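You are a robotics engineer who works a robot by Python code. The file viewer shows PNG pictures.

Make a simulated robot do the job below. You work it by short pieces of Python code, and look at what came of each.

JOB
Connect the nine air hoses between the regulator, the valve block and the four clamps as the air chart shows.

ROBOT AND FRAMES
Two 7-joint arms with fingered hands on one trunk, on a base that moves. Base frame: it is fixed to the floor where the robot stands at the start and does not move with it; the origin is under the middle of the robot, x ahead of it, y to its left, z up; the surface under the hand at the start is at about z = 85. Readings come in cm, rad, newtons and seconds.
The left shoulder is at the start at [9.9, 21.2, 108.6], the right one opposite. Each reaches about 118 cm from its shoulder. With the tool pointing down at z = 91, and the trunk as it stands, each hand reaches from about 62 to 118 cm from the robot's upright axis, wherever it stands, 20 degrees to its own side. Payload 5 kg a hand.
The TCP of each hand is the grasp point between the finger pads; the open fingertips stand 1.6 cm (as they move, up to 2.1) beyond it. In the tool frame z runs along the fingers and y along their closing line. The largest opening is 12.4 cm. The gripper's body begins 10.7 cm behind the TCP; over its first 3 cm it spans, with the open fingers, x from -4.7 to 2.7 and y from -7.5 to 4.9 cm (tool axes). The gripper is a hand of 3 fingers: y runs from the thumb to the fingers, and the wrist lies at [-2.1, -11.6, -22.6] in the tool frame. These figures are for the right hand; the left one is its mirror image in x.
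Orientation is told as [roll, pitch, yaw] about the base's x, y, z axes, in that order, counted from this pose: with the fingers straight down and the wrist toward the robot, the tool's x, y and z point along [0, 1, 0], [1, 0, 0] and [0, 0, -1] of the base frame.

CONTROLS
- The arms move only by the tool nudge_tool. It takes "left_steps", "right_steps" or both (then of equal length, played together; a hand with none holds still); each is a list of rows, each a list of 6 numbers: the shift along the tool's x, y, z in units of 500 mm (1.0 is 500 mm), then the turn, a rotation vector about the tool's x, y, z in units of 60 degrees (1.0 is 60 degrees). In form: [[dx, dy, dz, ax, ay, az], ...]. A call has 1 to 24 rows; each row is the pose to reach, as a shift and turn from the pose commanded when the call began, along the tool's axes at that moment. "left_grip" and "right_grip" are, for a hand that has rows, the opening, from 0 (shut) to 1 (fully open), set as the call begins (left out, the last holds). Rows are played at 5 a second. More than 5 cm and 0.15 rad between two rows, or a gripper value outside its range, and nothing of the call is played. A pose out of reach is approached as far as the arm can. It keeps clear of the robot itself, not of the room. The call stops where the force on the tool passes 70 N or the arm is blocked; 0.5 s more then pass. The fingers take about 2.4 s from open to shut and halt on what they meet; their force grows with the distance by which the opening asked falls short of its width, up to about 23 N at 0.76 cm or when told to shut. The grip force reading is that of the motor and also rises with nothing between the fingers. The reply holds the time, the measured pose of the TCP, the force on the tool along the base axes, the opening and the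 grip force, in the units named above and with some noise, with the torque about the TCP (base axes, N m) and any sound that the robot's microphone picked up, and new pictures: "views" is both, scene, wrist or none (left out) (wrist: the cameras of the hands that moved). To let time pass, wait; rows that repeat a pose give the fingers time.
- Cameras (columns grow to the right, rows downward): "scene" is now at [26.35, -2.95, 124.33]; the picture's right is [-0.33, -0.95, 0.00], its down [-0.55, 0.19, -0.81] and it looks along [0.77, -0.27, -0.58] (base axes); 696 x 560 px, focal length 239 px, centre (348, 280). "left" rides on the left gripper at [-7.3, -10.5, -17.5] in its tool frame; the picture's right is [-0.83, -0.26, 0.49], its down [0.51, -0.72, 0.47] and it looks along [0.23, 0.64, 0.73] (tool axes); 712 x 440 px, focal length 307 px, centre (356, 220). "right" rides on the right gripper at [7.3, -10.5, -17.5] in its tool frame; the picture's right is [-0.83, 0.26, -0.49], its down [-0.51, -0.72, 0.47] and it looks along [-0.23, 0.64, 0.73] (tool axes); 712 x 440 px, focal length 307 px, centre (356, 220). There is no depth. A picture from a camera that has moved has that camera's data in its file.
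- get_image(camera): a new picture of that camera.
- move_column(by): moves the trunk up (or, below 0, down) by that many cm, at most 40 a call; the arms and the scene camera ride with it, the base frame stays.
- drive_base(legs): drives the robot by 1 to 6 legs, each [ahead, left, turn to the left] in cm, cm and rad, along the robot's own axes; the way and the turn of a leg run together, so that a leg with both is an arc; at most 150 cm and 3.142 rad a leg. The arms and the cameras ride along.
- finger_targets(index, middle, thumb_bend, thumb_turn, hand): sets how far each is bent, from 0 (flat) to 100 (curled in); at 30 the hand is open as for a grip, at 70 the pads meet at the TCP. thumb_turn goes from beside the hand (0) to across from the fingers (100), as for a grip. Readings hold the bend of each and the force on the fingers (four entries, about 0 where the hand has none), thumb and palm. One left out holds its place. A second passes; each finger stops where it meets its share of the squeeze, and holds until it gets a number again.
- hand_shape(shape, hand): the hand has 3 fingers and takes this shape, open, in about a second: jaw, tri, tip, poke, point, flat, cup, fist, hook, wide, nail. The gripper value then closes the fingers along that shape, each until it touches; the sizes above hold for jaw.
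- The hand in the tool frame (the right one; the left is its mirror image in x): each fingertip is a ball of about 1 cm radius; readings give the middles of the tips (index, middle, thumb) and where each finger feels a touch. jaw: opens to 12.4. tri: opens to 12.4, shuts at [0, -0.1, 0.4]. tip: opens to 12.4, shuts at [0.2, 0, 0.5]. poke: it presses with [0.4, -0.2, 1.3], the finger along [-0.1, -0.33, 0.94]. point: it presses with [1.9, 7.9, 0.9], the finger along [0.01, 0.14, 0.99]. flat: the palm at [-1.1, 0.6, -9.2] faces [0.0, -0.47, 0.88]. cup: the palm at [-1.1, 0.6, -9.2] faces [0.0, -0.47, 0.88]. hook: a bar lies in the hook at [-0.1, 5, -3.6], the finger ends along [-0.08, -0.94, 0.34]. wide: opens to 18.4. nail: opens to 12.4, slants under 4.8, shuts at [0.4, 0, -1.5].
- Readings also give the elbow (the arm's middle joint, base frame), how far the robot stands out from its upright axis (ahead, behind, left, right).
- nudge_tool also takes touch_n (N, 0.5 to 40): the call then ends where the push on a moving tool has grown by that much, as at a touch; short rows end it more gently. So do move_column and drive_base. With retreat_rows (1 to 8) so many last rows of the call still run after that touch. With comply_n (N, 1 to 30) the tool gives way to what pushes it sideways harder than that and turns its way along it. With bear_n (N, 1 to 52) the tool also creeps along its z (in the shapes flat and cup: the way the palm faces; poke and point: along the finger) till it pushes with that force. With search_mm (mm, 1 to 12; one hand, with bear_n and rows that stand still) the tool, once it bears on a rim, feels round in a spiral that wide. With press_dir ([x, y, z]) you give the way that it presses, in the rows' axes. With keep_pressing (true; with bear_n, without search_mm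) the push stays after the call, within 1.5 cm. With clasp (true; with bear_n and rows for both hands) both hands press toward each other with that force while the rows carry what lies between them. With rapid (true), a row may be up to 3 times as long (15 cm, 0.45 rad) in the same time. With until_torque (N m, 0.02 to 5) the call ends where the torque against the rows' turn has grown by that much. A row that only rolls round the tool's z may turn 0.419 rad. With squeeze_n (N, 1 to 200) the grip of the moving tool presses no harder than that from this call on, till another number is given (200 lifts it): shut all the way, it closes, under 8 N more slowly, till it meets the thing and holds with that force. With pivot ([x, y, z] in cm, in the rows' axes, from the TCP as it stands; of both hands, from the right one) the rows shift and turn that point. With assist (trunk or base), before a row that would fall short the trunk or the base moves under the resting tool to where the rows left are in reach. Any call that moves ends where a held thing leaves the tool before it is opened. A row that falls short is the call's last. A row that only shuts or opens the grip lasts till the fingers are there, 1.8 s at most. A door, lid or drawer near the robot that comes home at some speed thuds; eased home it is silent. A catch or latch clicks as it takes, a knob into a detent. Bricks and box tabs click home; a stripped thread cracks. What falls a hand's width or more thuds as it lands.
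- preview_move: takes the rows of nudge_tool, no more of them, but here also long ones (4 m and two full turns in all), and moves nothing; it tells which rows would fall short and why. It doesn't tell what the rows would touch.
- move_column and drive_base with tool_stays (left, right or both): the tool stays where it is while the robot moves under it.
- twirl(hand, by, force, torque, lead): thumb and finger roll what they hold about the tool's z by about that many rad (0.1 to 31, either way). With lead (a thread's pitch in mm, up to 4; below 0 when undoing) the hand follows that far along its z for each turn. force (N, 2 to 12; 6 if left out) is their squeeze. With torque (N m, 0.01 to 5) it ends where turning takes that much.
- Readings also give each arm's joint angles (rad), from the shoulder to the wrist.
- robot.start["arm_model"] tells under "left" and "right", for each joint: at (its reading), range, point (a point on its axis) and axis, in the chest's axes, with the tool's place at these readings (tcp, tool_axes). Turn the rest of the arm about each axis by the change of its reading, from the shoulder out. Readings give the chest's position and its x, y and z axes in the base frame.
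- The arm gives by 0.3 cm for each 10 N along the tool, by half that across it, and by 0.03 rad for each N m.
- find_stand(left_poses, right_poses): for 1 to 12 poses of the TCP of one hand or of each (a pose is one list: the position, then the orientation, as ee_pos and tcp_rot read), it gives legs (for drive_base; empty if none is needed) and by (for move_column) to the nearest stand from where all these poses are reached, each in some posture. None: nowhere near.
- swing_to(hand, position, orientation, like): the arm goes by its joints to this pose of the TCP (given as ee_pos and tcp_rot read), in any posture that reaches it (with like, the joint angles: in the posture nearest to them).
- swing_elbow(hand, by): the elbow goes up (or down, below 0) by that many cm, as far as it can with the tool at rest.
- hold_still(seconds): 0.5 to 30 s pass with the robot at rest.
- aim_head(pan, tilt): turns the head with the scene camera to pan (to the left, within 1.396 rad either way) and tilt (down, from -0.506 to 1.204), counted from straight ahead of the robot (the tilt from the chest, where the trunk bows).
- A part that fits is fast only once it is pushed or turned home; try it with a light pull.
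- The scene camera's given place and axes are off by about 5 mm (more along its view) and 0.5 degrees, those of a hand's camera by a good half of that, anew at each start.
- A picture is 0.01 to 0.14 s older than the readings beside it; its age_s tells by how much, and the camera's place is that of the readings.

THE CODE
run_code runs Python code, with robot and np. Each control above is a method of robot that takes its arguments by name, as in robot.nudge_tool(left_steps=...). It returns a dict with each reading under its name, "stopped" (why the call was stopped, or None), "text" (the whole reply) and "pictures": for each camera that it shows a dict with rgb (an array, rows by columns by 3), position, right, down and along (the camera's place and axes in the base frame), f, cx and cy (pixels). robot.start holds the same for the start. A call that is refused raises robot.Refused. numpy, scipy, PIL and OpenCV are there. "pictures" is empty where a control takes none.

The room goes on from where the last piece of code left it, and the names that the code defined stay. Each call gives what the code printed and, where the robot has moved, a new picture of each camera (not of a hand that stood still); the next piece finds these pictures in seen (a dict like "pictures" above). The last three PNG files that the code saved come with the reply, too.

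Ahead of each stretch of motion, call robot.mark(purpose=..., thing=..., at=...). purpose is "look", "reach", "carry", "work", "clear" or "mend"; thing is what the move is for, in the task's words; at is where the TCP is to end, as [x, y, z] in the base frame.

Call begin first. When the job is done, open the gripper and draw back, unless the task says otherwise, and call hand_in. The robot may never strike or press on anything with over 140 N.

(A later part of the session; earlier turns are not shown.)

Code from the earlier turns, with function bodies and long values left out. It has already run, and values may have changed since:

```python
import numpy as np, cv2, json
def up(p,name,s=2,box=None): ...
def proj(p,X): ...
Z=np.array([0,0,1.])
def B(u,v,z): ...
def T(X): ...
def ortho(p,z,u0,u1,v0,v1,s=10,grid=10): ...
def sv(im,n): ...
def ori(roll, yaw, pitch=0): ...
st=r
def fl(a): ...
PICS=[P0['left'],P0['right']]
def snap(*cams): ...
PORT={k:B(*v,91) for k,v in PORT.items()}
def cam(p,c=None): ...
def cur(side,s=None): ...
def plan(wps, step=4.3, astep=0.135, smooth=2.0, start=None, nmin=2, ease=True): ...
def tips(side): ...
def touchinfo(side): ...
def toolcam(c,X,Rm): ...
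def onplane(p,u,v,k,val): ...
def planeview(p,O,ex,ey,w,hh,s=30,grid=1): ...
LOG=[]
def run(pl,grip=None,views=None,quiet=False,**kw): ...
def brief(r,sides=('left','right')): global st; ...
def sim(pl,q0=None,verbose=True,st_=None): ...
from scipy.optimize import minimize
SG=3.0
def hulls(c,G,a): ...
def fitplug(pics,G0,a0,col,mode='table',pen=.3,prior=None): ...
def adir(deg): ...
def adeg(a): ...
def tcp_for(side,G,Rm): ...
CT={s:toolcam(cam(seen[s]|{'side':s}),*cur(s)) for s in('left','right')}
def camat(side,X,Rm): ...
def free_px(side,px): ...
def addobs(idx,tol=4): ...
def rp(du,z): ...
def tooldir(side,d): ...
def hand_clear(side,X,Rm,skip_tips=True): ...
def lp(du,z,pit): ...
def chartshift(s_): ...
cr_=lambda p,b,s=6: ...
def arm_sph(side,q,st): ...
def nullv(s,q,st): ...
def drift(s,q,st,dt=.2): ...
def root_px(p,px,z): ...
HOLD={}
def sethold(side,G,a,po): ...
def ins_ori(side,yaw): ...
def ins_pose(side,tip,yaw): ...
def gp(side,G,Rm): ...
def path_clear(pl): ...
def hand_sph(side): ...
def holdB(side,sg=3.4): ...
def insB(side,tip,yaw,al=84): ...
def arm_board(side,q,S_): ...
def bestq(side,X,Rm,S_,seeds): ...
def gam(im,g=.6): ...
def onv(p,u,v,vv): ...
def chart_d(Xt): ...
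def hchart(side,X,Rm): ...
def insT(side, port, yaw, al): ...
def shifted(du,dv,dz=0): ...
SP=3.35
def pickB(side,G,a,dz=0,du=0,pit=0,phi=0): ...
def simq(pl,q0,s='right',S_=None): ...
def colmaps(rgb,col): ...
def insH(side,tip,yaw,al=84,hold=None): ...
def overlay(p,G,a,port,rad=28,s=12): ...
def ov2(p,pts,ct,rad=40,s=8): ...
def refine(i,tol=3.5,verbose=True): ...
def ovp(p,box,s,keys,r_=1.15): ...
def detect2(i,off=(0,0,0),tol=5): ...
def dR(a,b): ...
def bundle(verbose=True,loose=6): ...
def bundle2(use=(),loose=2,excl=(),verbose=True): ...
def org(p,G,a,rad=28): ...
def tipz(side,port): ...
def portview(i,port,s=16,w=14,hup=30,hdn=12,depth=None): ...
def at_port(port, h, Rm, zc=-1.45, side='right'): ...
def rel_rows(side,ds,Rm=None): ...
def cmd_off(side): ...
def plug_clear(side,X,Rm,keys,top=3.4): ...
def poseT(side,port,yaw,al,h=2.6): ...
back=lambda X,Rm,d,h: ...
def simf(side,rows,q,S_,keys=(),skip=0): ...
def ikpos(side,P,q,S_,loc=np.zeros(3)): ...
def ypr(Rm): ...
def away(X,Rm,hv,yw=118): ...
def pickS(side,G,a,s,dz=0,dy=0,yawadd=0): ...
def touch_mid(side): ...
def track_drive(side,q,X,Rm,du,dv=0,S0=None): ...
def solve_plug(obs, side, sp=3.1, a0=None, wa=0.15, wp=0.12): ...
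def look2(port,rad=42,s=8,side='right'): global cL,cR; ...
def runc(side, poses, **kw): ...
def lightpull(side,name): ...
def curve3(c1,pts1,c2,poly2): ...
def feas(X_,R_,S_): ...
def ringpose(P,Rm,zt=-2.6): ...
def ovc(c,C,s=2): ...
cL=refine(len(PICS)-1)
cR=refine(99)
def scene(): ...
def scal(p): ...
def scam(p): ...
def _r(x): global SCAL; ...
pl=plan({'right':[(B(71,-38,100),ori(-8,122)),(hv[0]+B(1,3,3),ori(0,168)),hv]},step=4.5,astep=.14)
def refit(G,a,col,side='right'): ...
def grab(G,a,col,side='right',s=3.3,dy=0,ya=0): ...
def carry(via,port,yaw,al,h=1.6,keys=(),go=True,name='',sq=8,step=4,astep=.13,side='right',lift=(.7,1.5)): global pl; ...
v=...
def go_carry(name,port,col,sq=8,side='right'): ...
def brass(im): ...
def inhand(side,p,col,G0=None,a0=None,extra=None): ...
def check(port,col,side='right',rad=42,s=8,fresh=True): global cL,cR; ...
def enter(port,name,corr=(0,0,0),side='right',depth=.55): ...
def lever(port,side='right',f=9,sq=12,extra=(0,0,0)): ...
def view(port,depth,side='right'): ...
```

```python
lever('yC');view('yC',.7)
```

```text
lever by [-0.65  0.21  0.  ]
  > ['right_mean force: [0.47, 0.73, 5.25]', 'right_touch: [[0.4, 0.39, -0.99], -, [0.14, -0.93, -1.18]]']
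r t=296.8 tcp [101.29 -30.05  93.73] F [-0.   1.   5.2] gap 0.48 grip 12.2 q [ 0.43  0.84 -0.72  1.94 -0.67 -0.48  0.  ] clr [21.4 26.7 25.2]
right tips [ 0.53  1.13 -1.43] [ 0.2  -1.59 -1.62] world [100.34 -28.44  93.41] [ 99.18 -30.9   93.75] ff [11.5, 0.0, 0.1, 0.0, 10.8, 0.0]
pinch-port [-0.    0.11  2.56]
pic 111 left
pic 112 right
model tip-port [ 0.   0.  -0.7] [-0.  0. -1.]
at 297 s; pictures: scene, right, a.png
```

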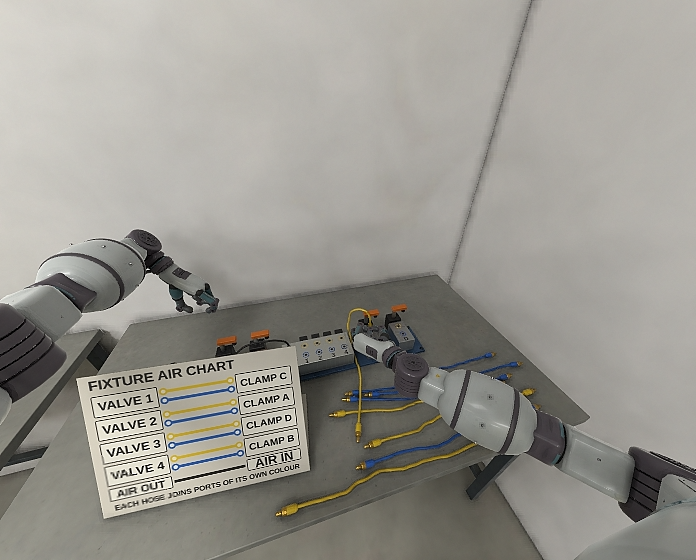

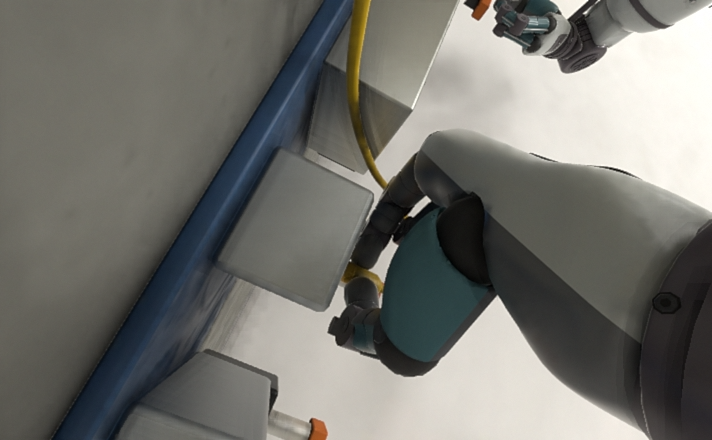

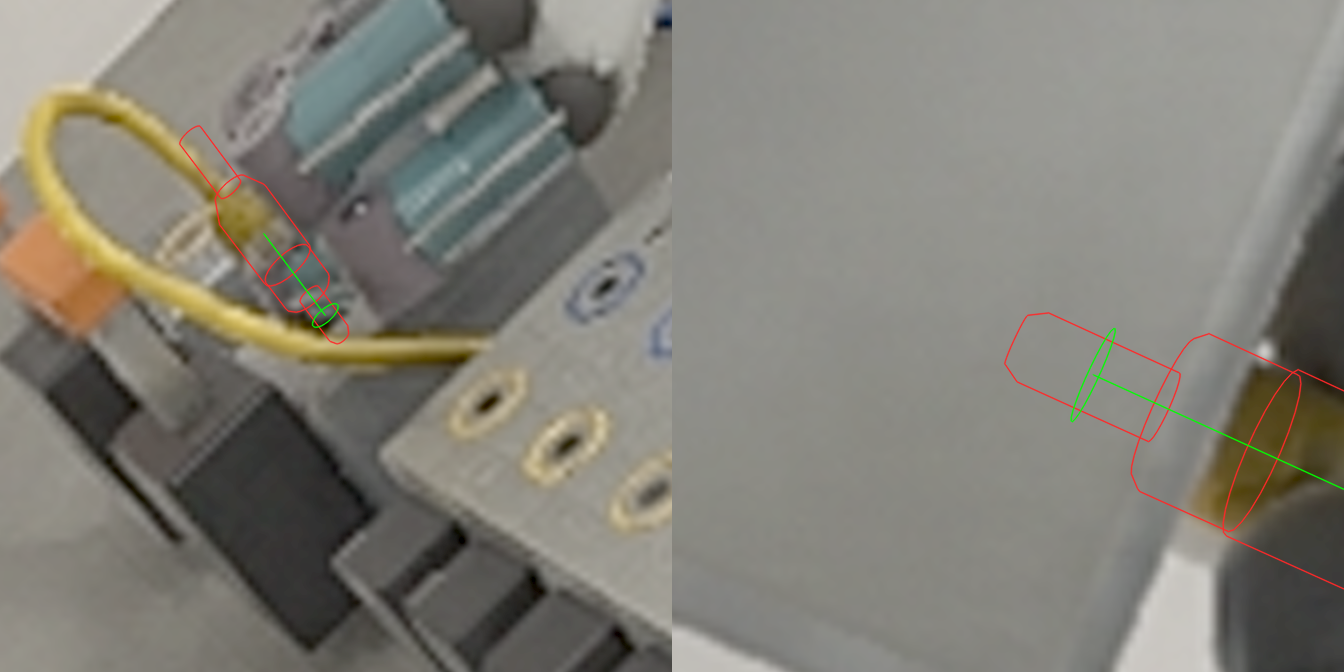

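```python
def heard(r): return [l for l in r['text'].split('\n') if l.startswith('heard')]
def regrip(port,side='right',h=4.35,extra=(0,0,0),op=.14):
    X,Rm=cur(side);P_=at_port(port,h,Rm,-1.4,side);P_=(P_[0]+B(*extra),Rm)
    r=runc(side,[(X-Z*.12,Rm),(X,Rm),((X+P_[0])/2,Rm),P_,P_],grip={side:op},squeeze_n=20);return r
def press(port,side='right',f=24,n=12):
    r=run(rel_rows(side,[Z*0]*n),grip={side:0},bear_n=f,press_dir=tooldir(side,-Z));tips(side)
    X,Rm=cur(side);m=touch_mid(side)
    if m is not None: print('pinch-port',T(X+Rm@m-PORT[port]))
    return any('snap' in l for l in heard(r))
def lightpull(side,name,d=.33):
    off=cmd_off(side);robot.mark(purpose='work',thing='light pull on '+name,at=fl(cur(side)[0]+Z*d))
    return run(rel_rows(side,[-off*.5,-off*.9,-off+Z*d*.5]+[-off+Z*d]*3))
regrip('yC');ok=press('yC');print(ok)
if ok: lightpull('right','yellow plug in clamp C',.28)
view('yC',1.25)
```

```text
r t=298.3 tcp [101.55 -30.37  95.75] F [-0.3  0.6  0.3] gap 1.91 grip 0.0 q [ 0.46  0.87 -0.73  1.97 -0.61 -0.5  -0.03] clr [21.1 27.  24.3]
  > ['right_mean force: [0.02, 3.27, 23.13]', 'right_touch: [[0.98, 0.43, -1.28], -, [0.49, -0.63, -0.96]]']
r t=302.2 tcp [101.58 -30.13  95.19] F [-0.3  3.9 23.6] gap 0.0 grip 19.9 q [ 0.45  0.85 -0.72  1.95 -0.64 -0.49 -0.02] clr [21.  26.8 25. ]
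right tips [ 0.65  1.03 -1.4 ] [ 0.01 -1.19 -1.62] world [100.6  -28.61  94.75] [ 99.64 -30.63  95.39] ff [24.4, 0.1, 0.1, 0.0, 15.4, 0.0]
pinch-port [0.25 0.23 3.56]
False
pic 113 left
pic 114 right
model tip-port [ 0.    0.   -1.25] [-0. -0. -1.]
at 302 s; pictures: scene, right, a.png
```

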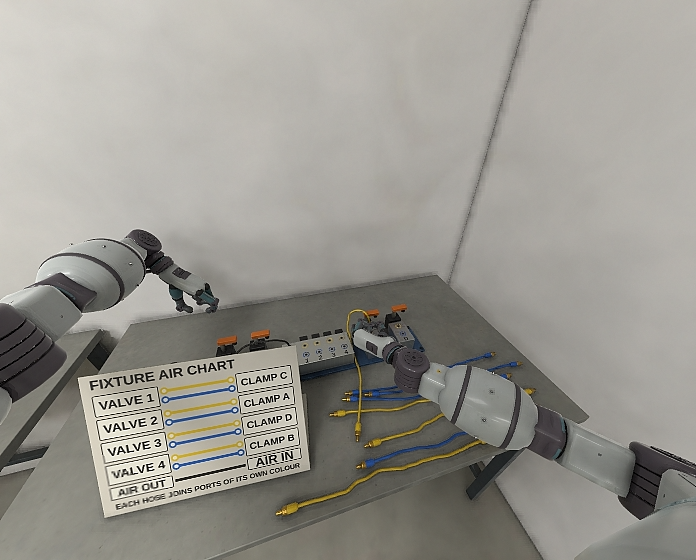

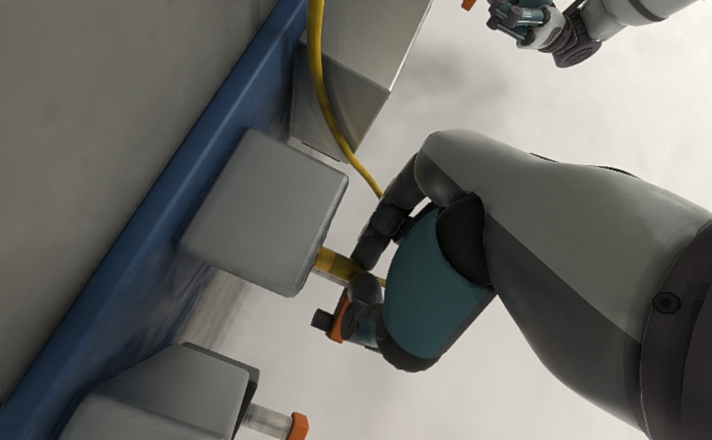

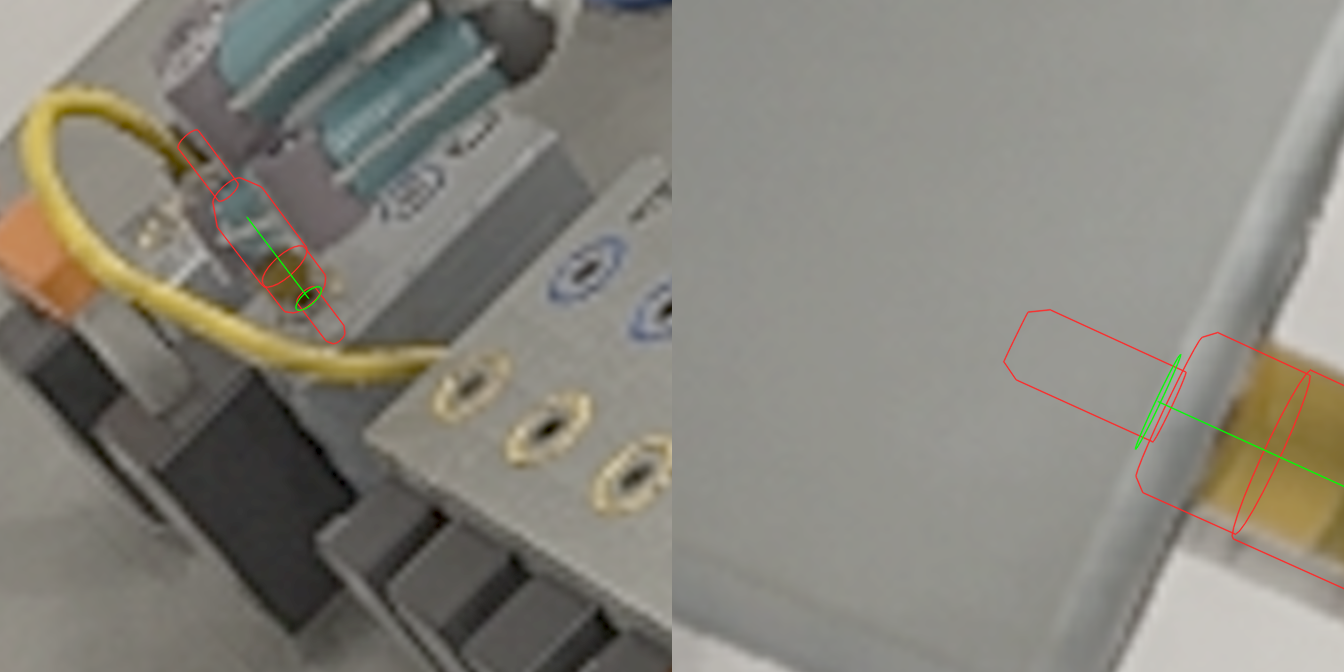

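```python
print(T(cmd_off('right')))
r=run(rel_rows('right',[B(-.05,.12,0),B(-.1,.25,0)]+[B(-.1,.3,0)]*6),bear_n=30,press_dir=tooldir('right',-Z));tips('right')
X,Rm=cur('right');print('pinch-port',T(X+Rm@touch_mid('right')-PORT['yC']));view('yC',1.25)
```

```text
[-0.03 -0.25 -1.07]
  > ['right_mean force: [0.02, 1.3, 29.29]', 'right_touch: [[0.82, 0.41, -1.18], -, [0.5, -0.54, -0.82]]']
r t=304.0 tcp [101.45 -29.9   95.12] F [-0.1  1.5 30.4] gap 0.0 grip 20.3 q [ 0.45  0.85 -0.72  1.95 -0.64 -0.49 -0.02] clr [20.8 26.5 25.3]
right tips [ 0.65  1.03 -1.4 ] [-0.12 -1.21 -1.58] world [100.48 -28.39  94.67] [ 99.56 -30.44  95.44] ff [25.1, 0.1, 0.0, 0.0, 17.7, 0.1]
pinch-port [0.26 0.44 3.54]
pic 115 left
pic 116 right
model tip-port [ 0.    0.   -1.25] [ 0.  0. -1.]
at 304 s; pictures: scene, a.png
```

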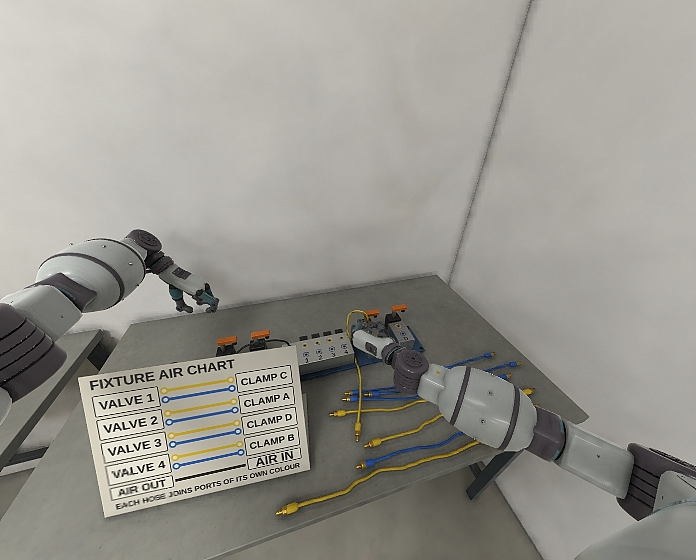

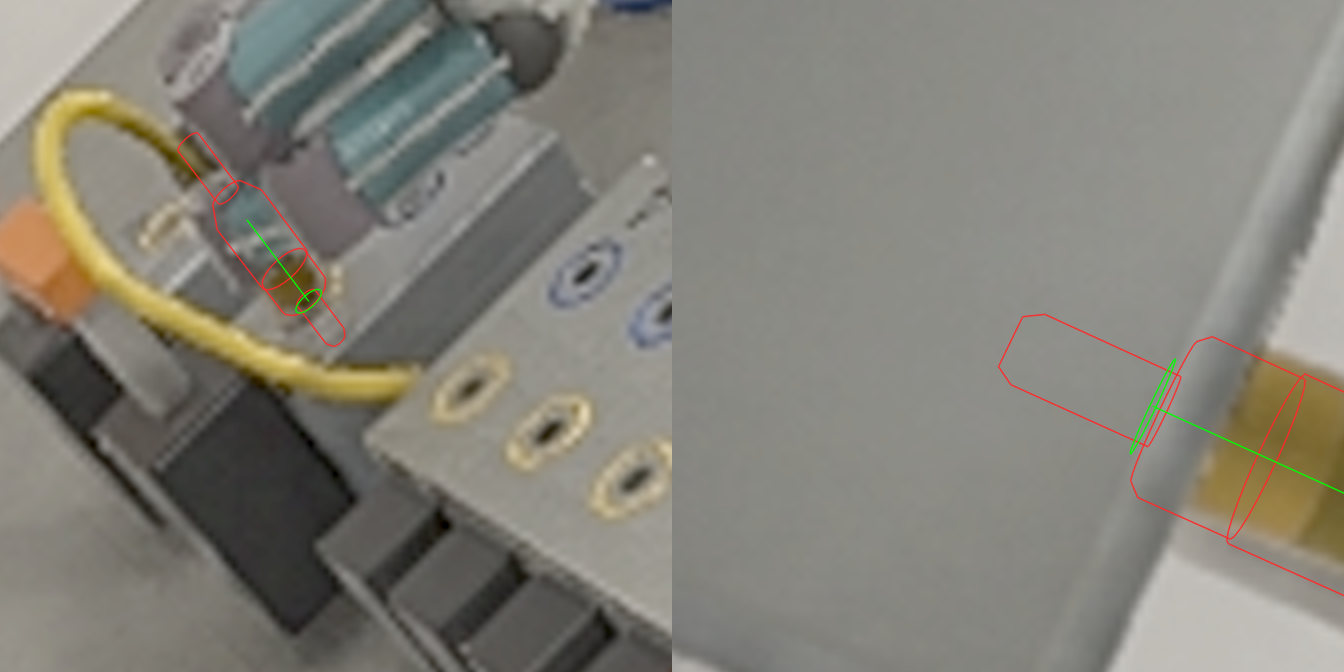

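```python
def line(r_):
    F=T(np.array(r_['right_wrist_force']));M=T(np.array(r_['right_torque']))*100;X_=T(np.array(r_['right_ee_pos']));p=np.cross(F,M)/(F@F)+X_;p=p+F*(94.3-p[2])/F[2]
    return 'F %s acts at %s'%(F,p)
for _,_,r_ in LOG:
    if r_['right_wrist_force'][2]>15 and r_['time']>200: print(r_['time'],line(r_),heard(r_),r_.get('right_touch'),r_['right_finger forces'])
print(T(PORT['IN']),T(PORT['OUT']),T(PORT['yC']))
up({'rgb':gam(PICS[116]['rgb'])},'a.png',7,(270,200,430,350))
```

```text
203.6 F [-0.76  2.67 24.  ] acts at [97.51 -1.64 94.3 ] ['heard: snap'] [[1.09, 0.41, -1.71], None, [0.91, -0.73, -1.72]] [17.6, 0.0, 0.1, 0.0, 7.1, 0.0]
207.0 F [-1.62  2.41 25.7 ] acts at [97.77 -1.63 94.3 ] ['heard: snap'] [[1.15, 0.32, -1.43], None, [0.79, -0.78, -1.57]] [15.6, 0.0, 0.0, 0.0, 8.4, 0.1]
245.3 F [ 1.37  0.88 23.9 ] acts at [96.99 28.52 94.3 ] ['heard: snap'] [[0.89, 0.28, -1.3], None, [0.77, -0.69, -1.18]] [17.9, 0.1, 0.0, 0.1, 12.5, 0.0]
302.2 F [-0.34  3.91 23.6 ] acts at [100.61 -29.29  94.3 ] [] [[0.98, 0.43, -1.28], None, [0.49, -0.63, -0.96]] [24.4, 0.1, 0.1, 0.0, 15.4, 0.0]
304.0 F [-0.14  1.55 30.4 ] acts at [100.61 -29.2   94.3 ] [] [[0.82, 0.41, -1.18], None, [0.5, -0.54, -0.82]] [25.1, 0.1, 0.0, 0.0, 17.7, 0.1]
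[97.9  -2.37 91.05] [97.5  28.1  91.06] [100.16 -29.99  91.06]
at 304 s; pictures: a.png
```

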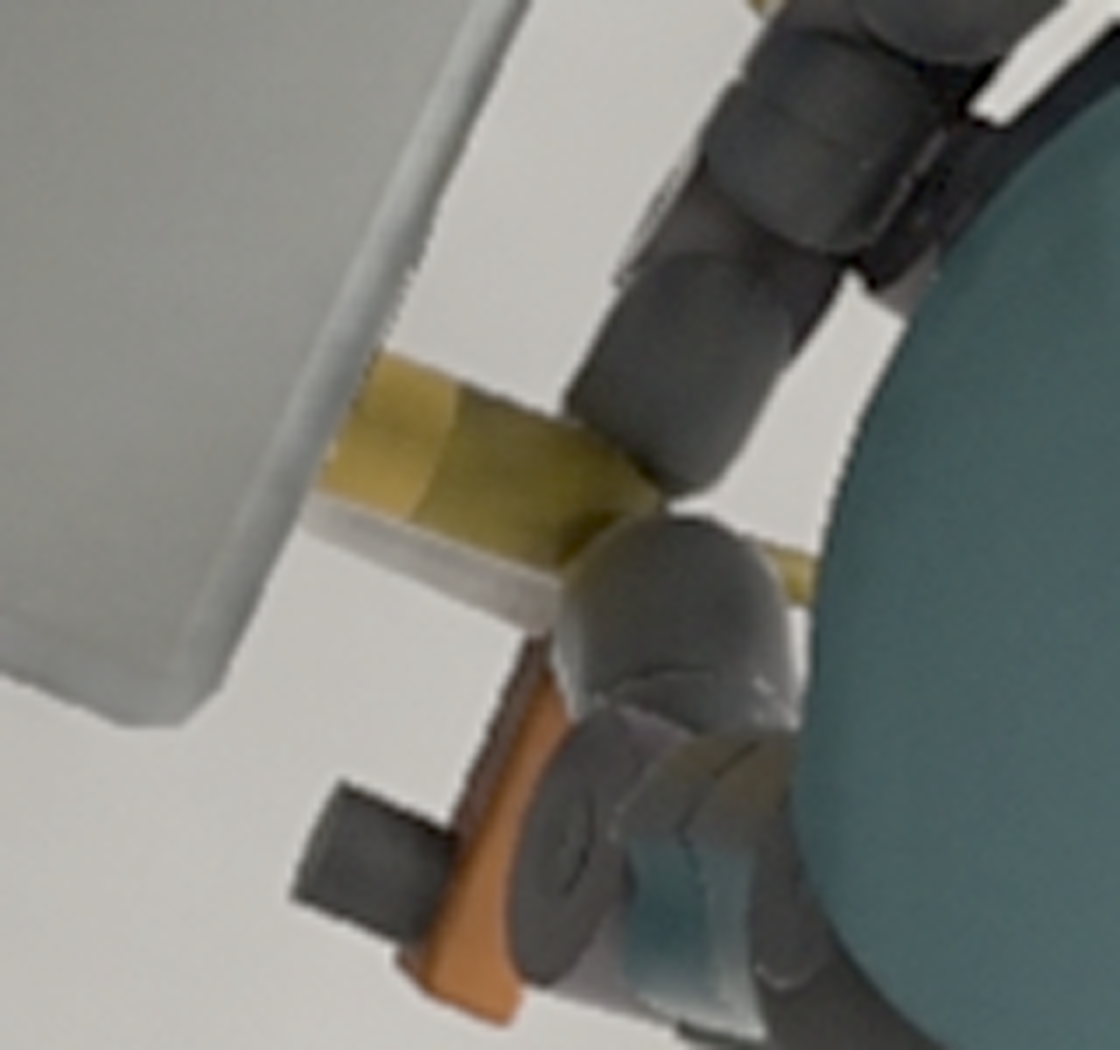

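```python
import inspect
view('yC',.85)
im=portview(len(PICS)-2,'yC',depth=.85);im2=portview(len(PICS)-2,'yC');sv(np.hstack([im,im2]),'b.png')
up({'rgb':gam(PICS[-1]['rgb'])},'c.png',2,(0,0,712,440))
print(line(st), T(cmd_off('right')))
```

```text
pic 117 left
pic 118 right
model tip-port [ 0.    0.   -0.85] [ 0.  0. -1.]
F [-0.14  1.55 30.4 ] acts at [100.61 -29.2   94.3 ] [-0.01 -0.18 -1.43]
at 304 s; pictures: scene, a.png, b.png, c.png
```

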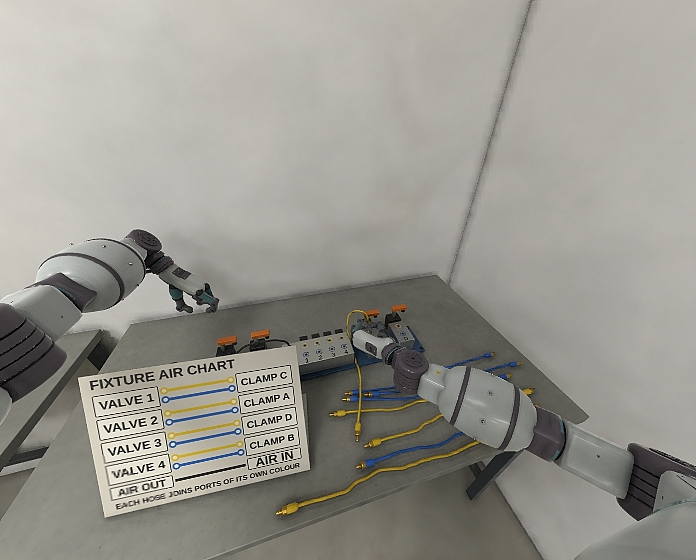

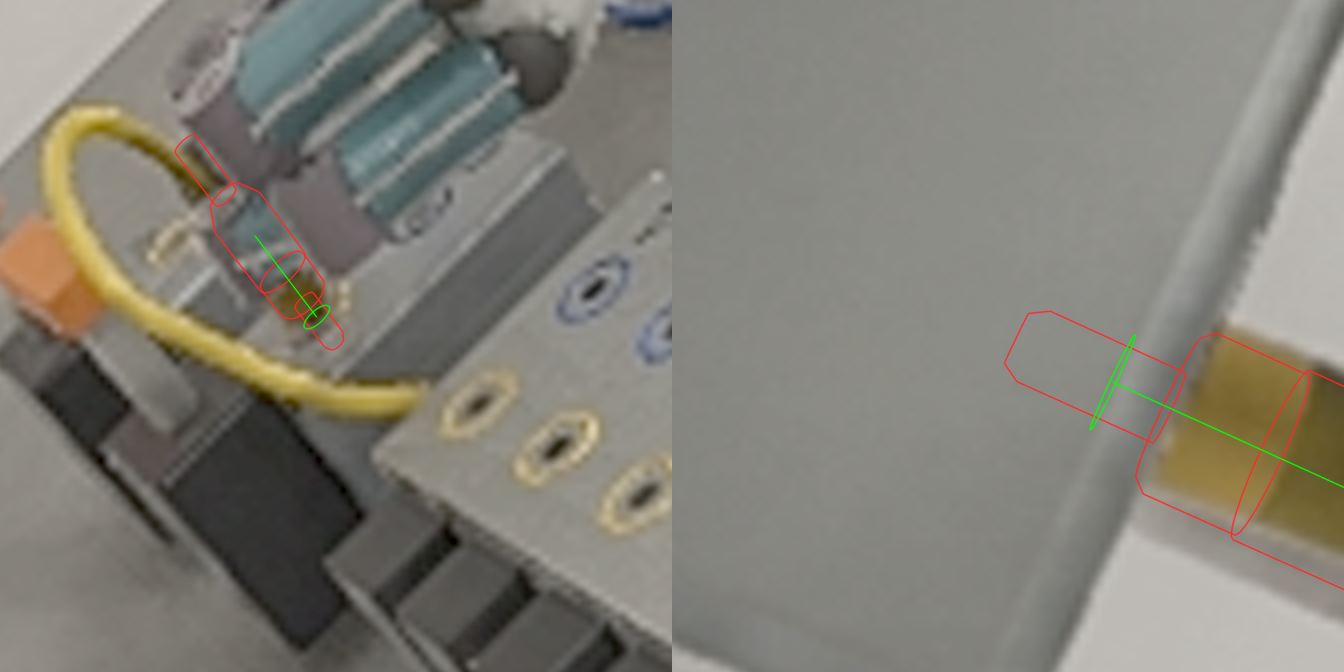

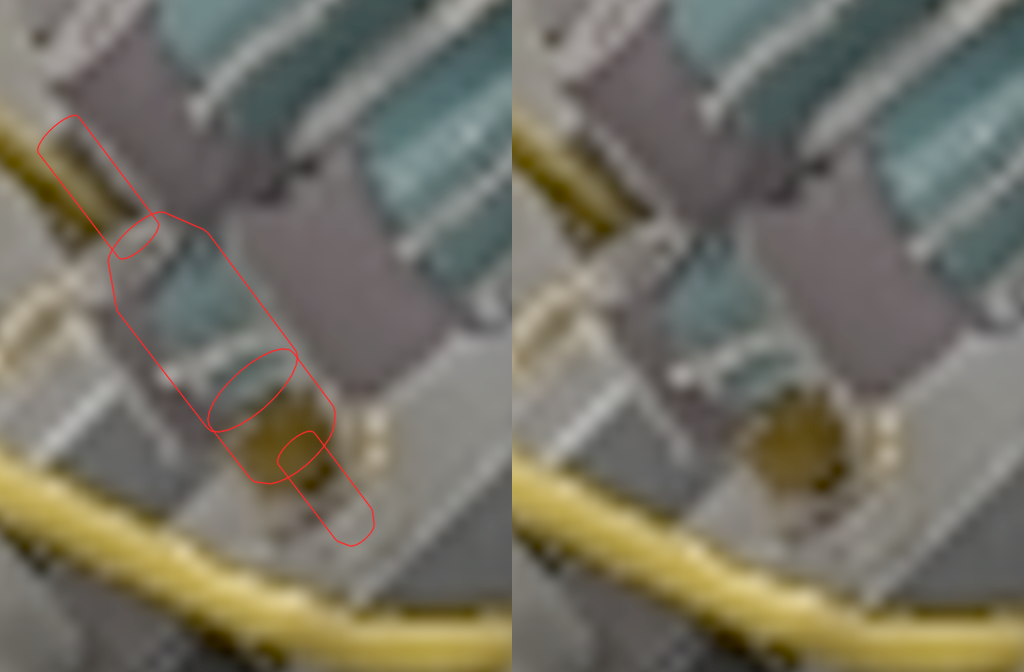

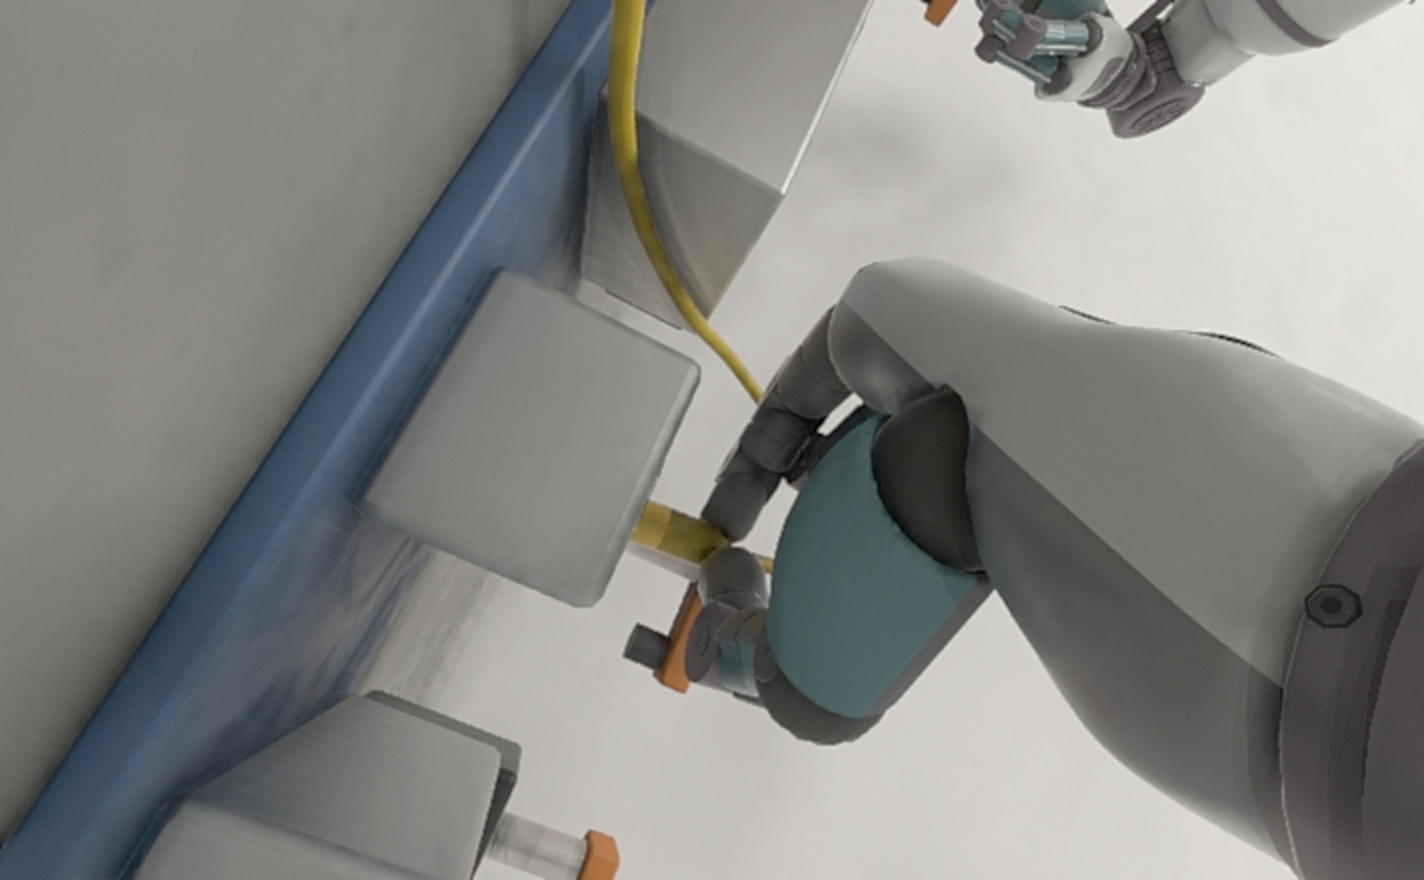

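```python
d=B(-.45,-.3,0)
robot.mark(purpose='work',thing='yellow hose plug into clamp C',at=fl(cur('right')[0]+d-Z*.35))
r=run(rel_rows('right',[d*k/4 for k in (1,2,3,4,4,4,4)]),grip={'right':0},bear_n=27,press_dir=tooldir('right',-Z));tips('right')
print(heard(r),line(r));X,Rm=cur('right');print('pinch-port',T(X+Rm@touch_mid('right')-PORT['yC']))
view('yC',.85)
```

```text
> ['right_mean force: [3.02, 4.12, 24.42]', 'right_touch: [[0.89, 0.45, -1.2], -, [0.62, -0.6, -0.84]]', 'heard: snap']
r t=305.6 tcp [101.06 -30.14  94.64] F [ 4.3  3.3 27.3] gap 0.0 grip 20.5 q [ 0.43  0.85 -0.71  1.95 -0.66 -0.48 -0.01] clr [21.  26.9 25.1]
right tips [ 0.65  1.03 -1.4 ] [ 0.05 -1.12 -1.6 ] world [100.09 -28.62  94.19] [ 99.16 -30.57  94.79] ff [26.2, 0.1, 0.0, 0.0, 16.7, 0.1]
['heard: snap'] F [ 4.32  3.32 27.3 ] acts at [100.28 -29.33  94.3 ]
pinch-port [-0.16  0.21  2.97]
pic 119 left
pic 120 right
model tip-port [ 0.    0.   -0.85] [-0. -0. -1.]
at 306 s; pictures: scene, right, a.png
```

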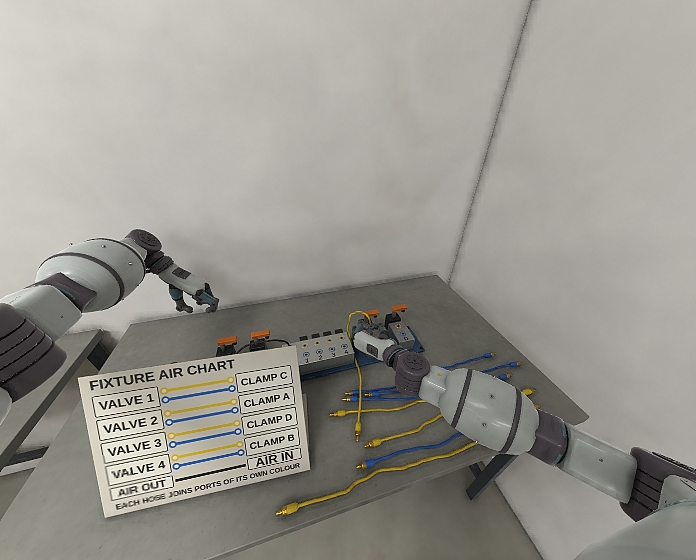

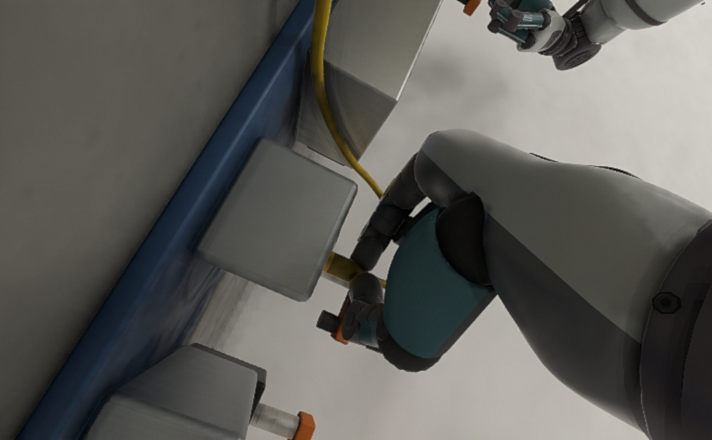

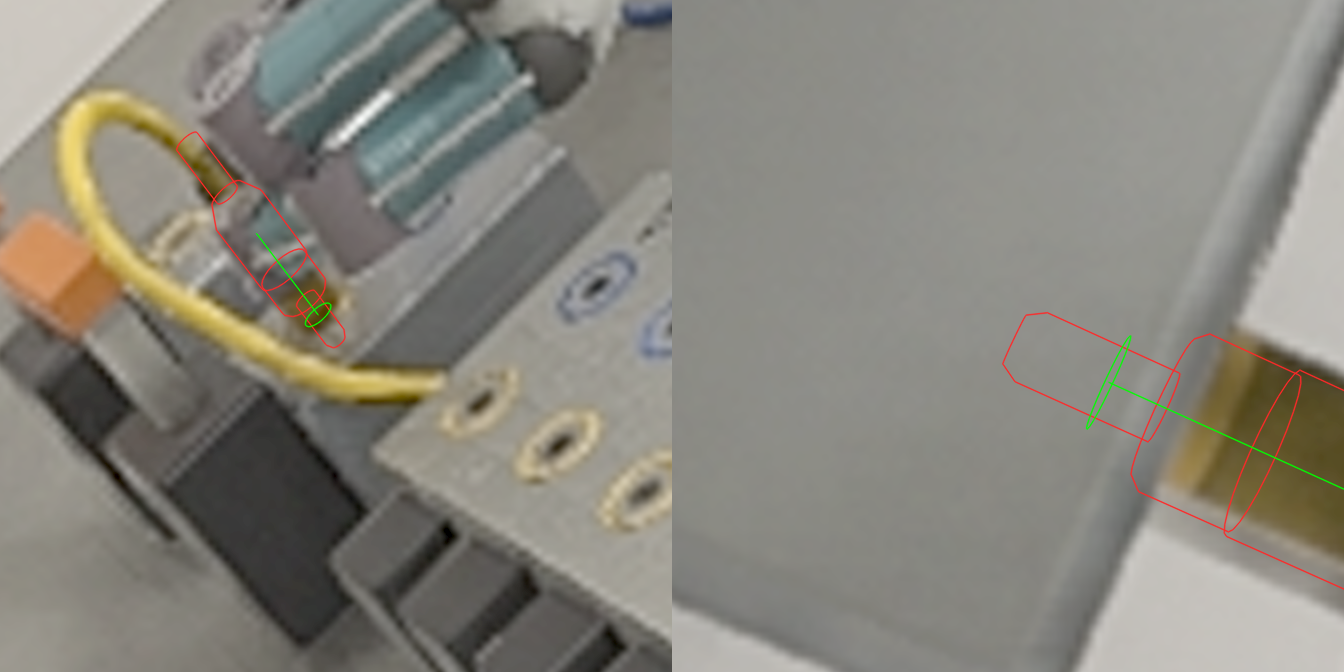

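```python
r=lightpull('right','yellow hose plug in clamp C',.28);print(heard(r))
view('yC',1.25)
p=scene();c=scam(p);SC=c
sv(gam(ortho(c,85.6,58,98,-80,8,14,5)),'b.png')
```

```text
> ['right_mean force: [1.63, -0.5, -0.07]', 'right_touch: [[1.02, 0.14, -1.14], -, [0.94, -0.6, -1.01]]']
r t=307.0 tcp [101.24 -30.1   95.15] F [ 1.1 -1.5 -0.5] gap 0.0 grip 19.2 q [ 0.44  0.86 -0.72  1.97 -0.64 -0.5  -0.03] clr [20.9 26.7 24.9]
[]
pic 121 left
pic 122 right
model tip-port [ 0.    0.   -1.25] [ 0. -0. -1.]
at 307 s; pictures: scene, right, a.png, b.png
```

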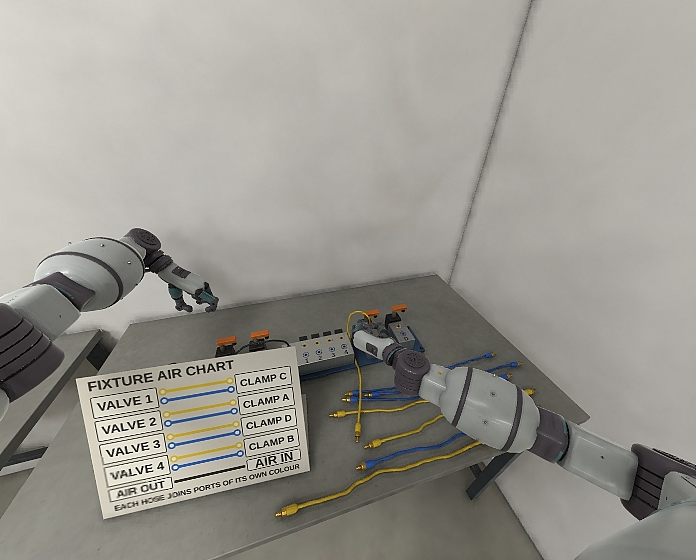

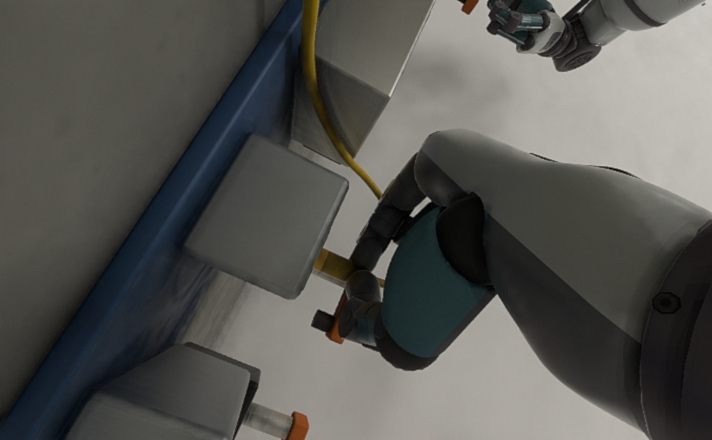

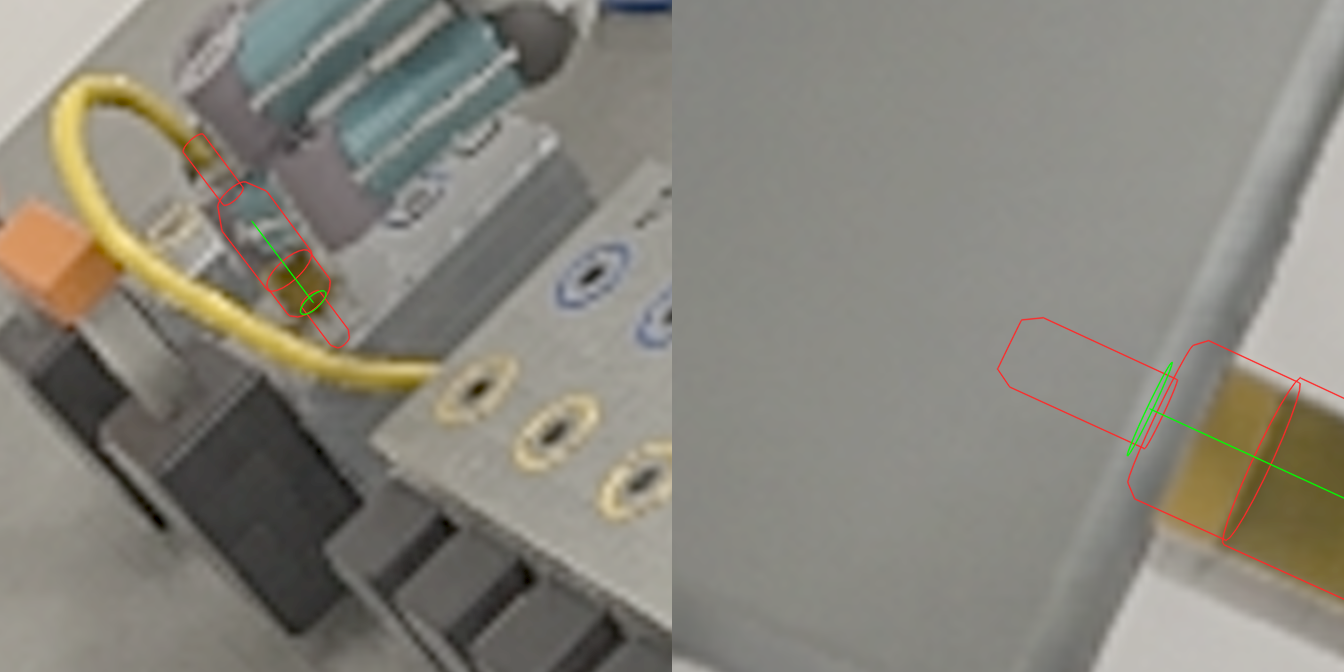

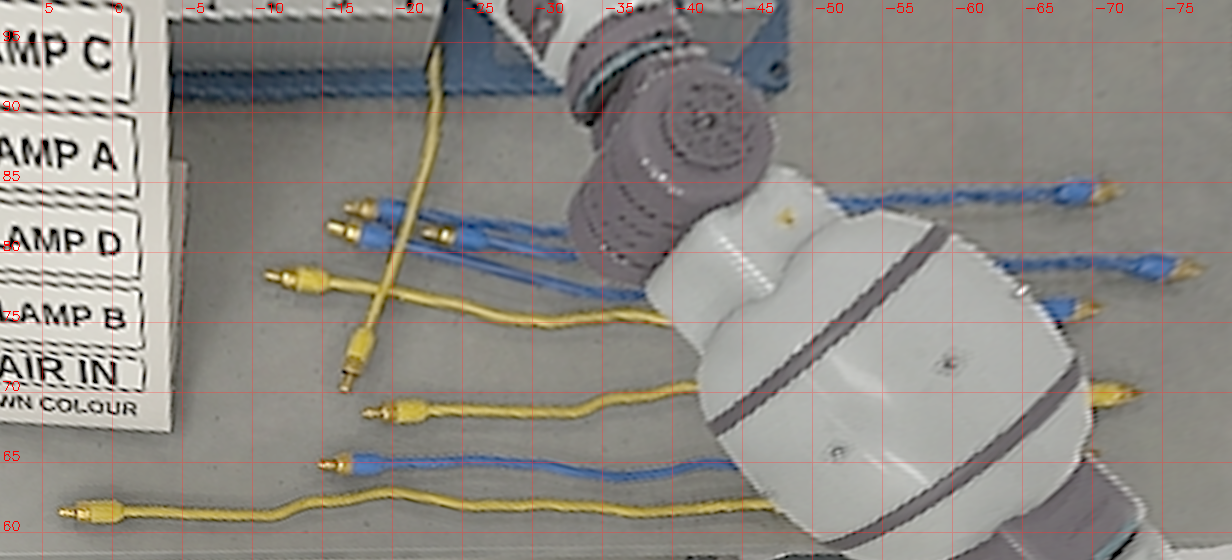

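```python
r=run(rel_rows('right',[Z*.3]*3));print(heard(r))
G,a=B(72.9,-17.4,85.75),adir(165)
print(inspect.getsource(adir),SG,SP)
G,a,ov,sc=fitplug([SC],G,a,'y');print(T(G),adeg(a),sc);sv(ov,'b.png')
X,Rm=cur('right');hv=pickB('right',G,a,5)
w=[back(X,Rm,1.5,.3),back(X,Rm,5,1.8),(B(89,-25,99),ori(-62,70)),(B(79,-20,97),ori(-22,74)),(hv[0]+B(.3,0,2),hv[1]),hv]
pl=plan({'right':w});print(simf('right',pl['right'],np.array(st['right_joint angles']),st,(),2))
```

```text
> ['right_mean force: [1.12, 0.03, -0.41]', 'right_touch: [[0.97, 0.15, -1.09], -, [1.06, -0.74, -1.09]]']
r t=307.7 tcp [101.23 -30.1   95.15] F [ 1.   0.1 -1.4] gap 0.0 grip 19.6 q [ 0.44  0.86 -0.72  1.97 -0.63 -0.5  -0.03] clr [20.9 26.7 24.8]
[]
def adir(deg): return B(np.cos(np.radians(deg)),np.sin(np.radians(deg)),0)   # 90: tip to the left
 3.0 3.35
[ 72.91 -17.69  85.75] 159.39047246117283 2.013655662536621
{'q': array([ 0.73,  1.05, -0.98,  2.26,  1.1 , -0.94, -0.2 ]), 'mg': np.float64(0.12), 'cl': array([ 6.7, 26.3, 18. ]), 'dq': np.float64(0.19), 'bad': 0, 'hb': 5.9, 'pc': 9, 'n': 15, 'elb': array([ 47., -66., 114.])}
at 308 s; pictures: scene, b.png
```

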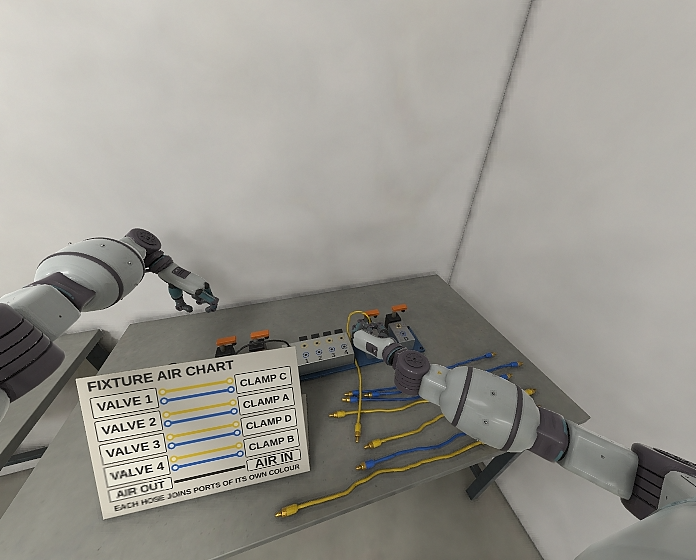

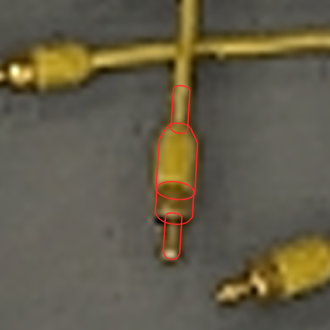

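```python
print(T(cmd_off('right')))
```

```text
[-0.16  0.06  0.04]
at 308 s; pictures: scene
```

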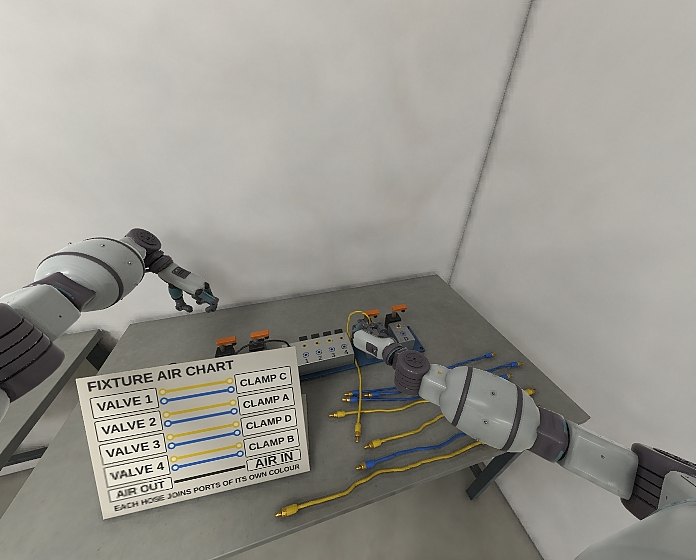

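```python
r=run(rel_rows('right',[Z*.1,Z*.2,Z*.3,Z*.4,Z*.4]),touch_n=2);print(r['stopped'],heard(r),T(cmd_off('right')))
view('yC',1.25)
```

```text
STOPPED: stopped in row 3 (right hand): the force on the tool changed by as much as was asked; the commanded pose now lies on the row's line, as far along as the tool got
  > ['right_touch: [[1.13, 0.0, -0.96], -, [1.02, -0.7, -1.23]]']
r t=308.9 tcp [101.27 -30.03  95.28] F [ 1.1  1.3 -0.1] gap 0.0 grip 20.6 q [ 0.44  0.85 -0.72  1.97 -0.64 -0.5  -0.03] clr [20.8 26.5 25. ]
stopped in row 3 (right hand): the force on the tool changed by as much as was asked; the commanded pose now lies on the row's line, as far along as the tool got [] [-0.19  0.    0.01]
pic 123 left
pic 124 right
model tip-port [ 0.    0.   -1.25] [-0. -0. -1.]
at 309 s; pictures: scene, a.png
```

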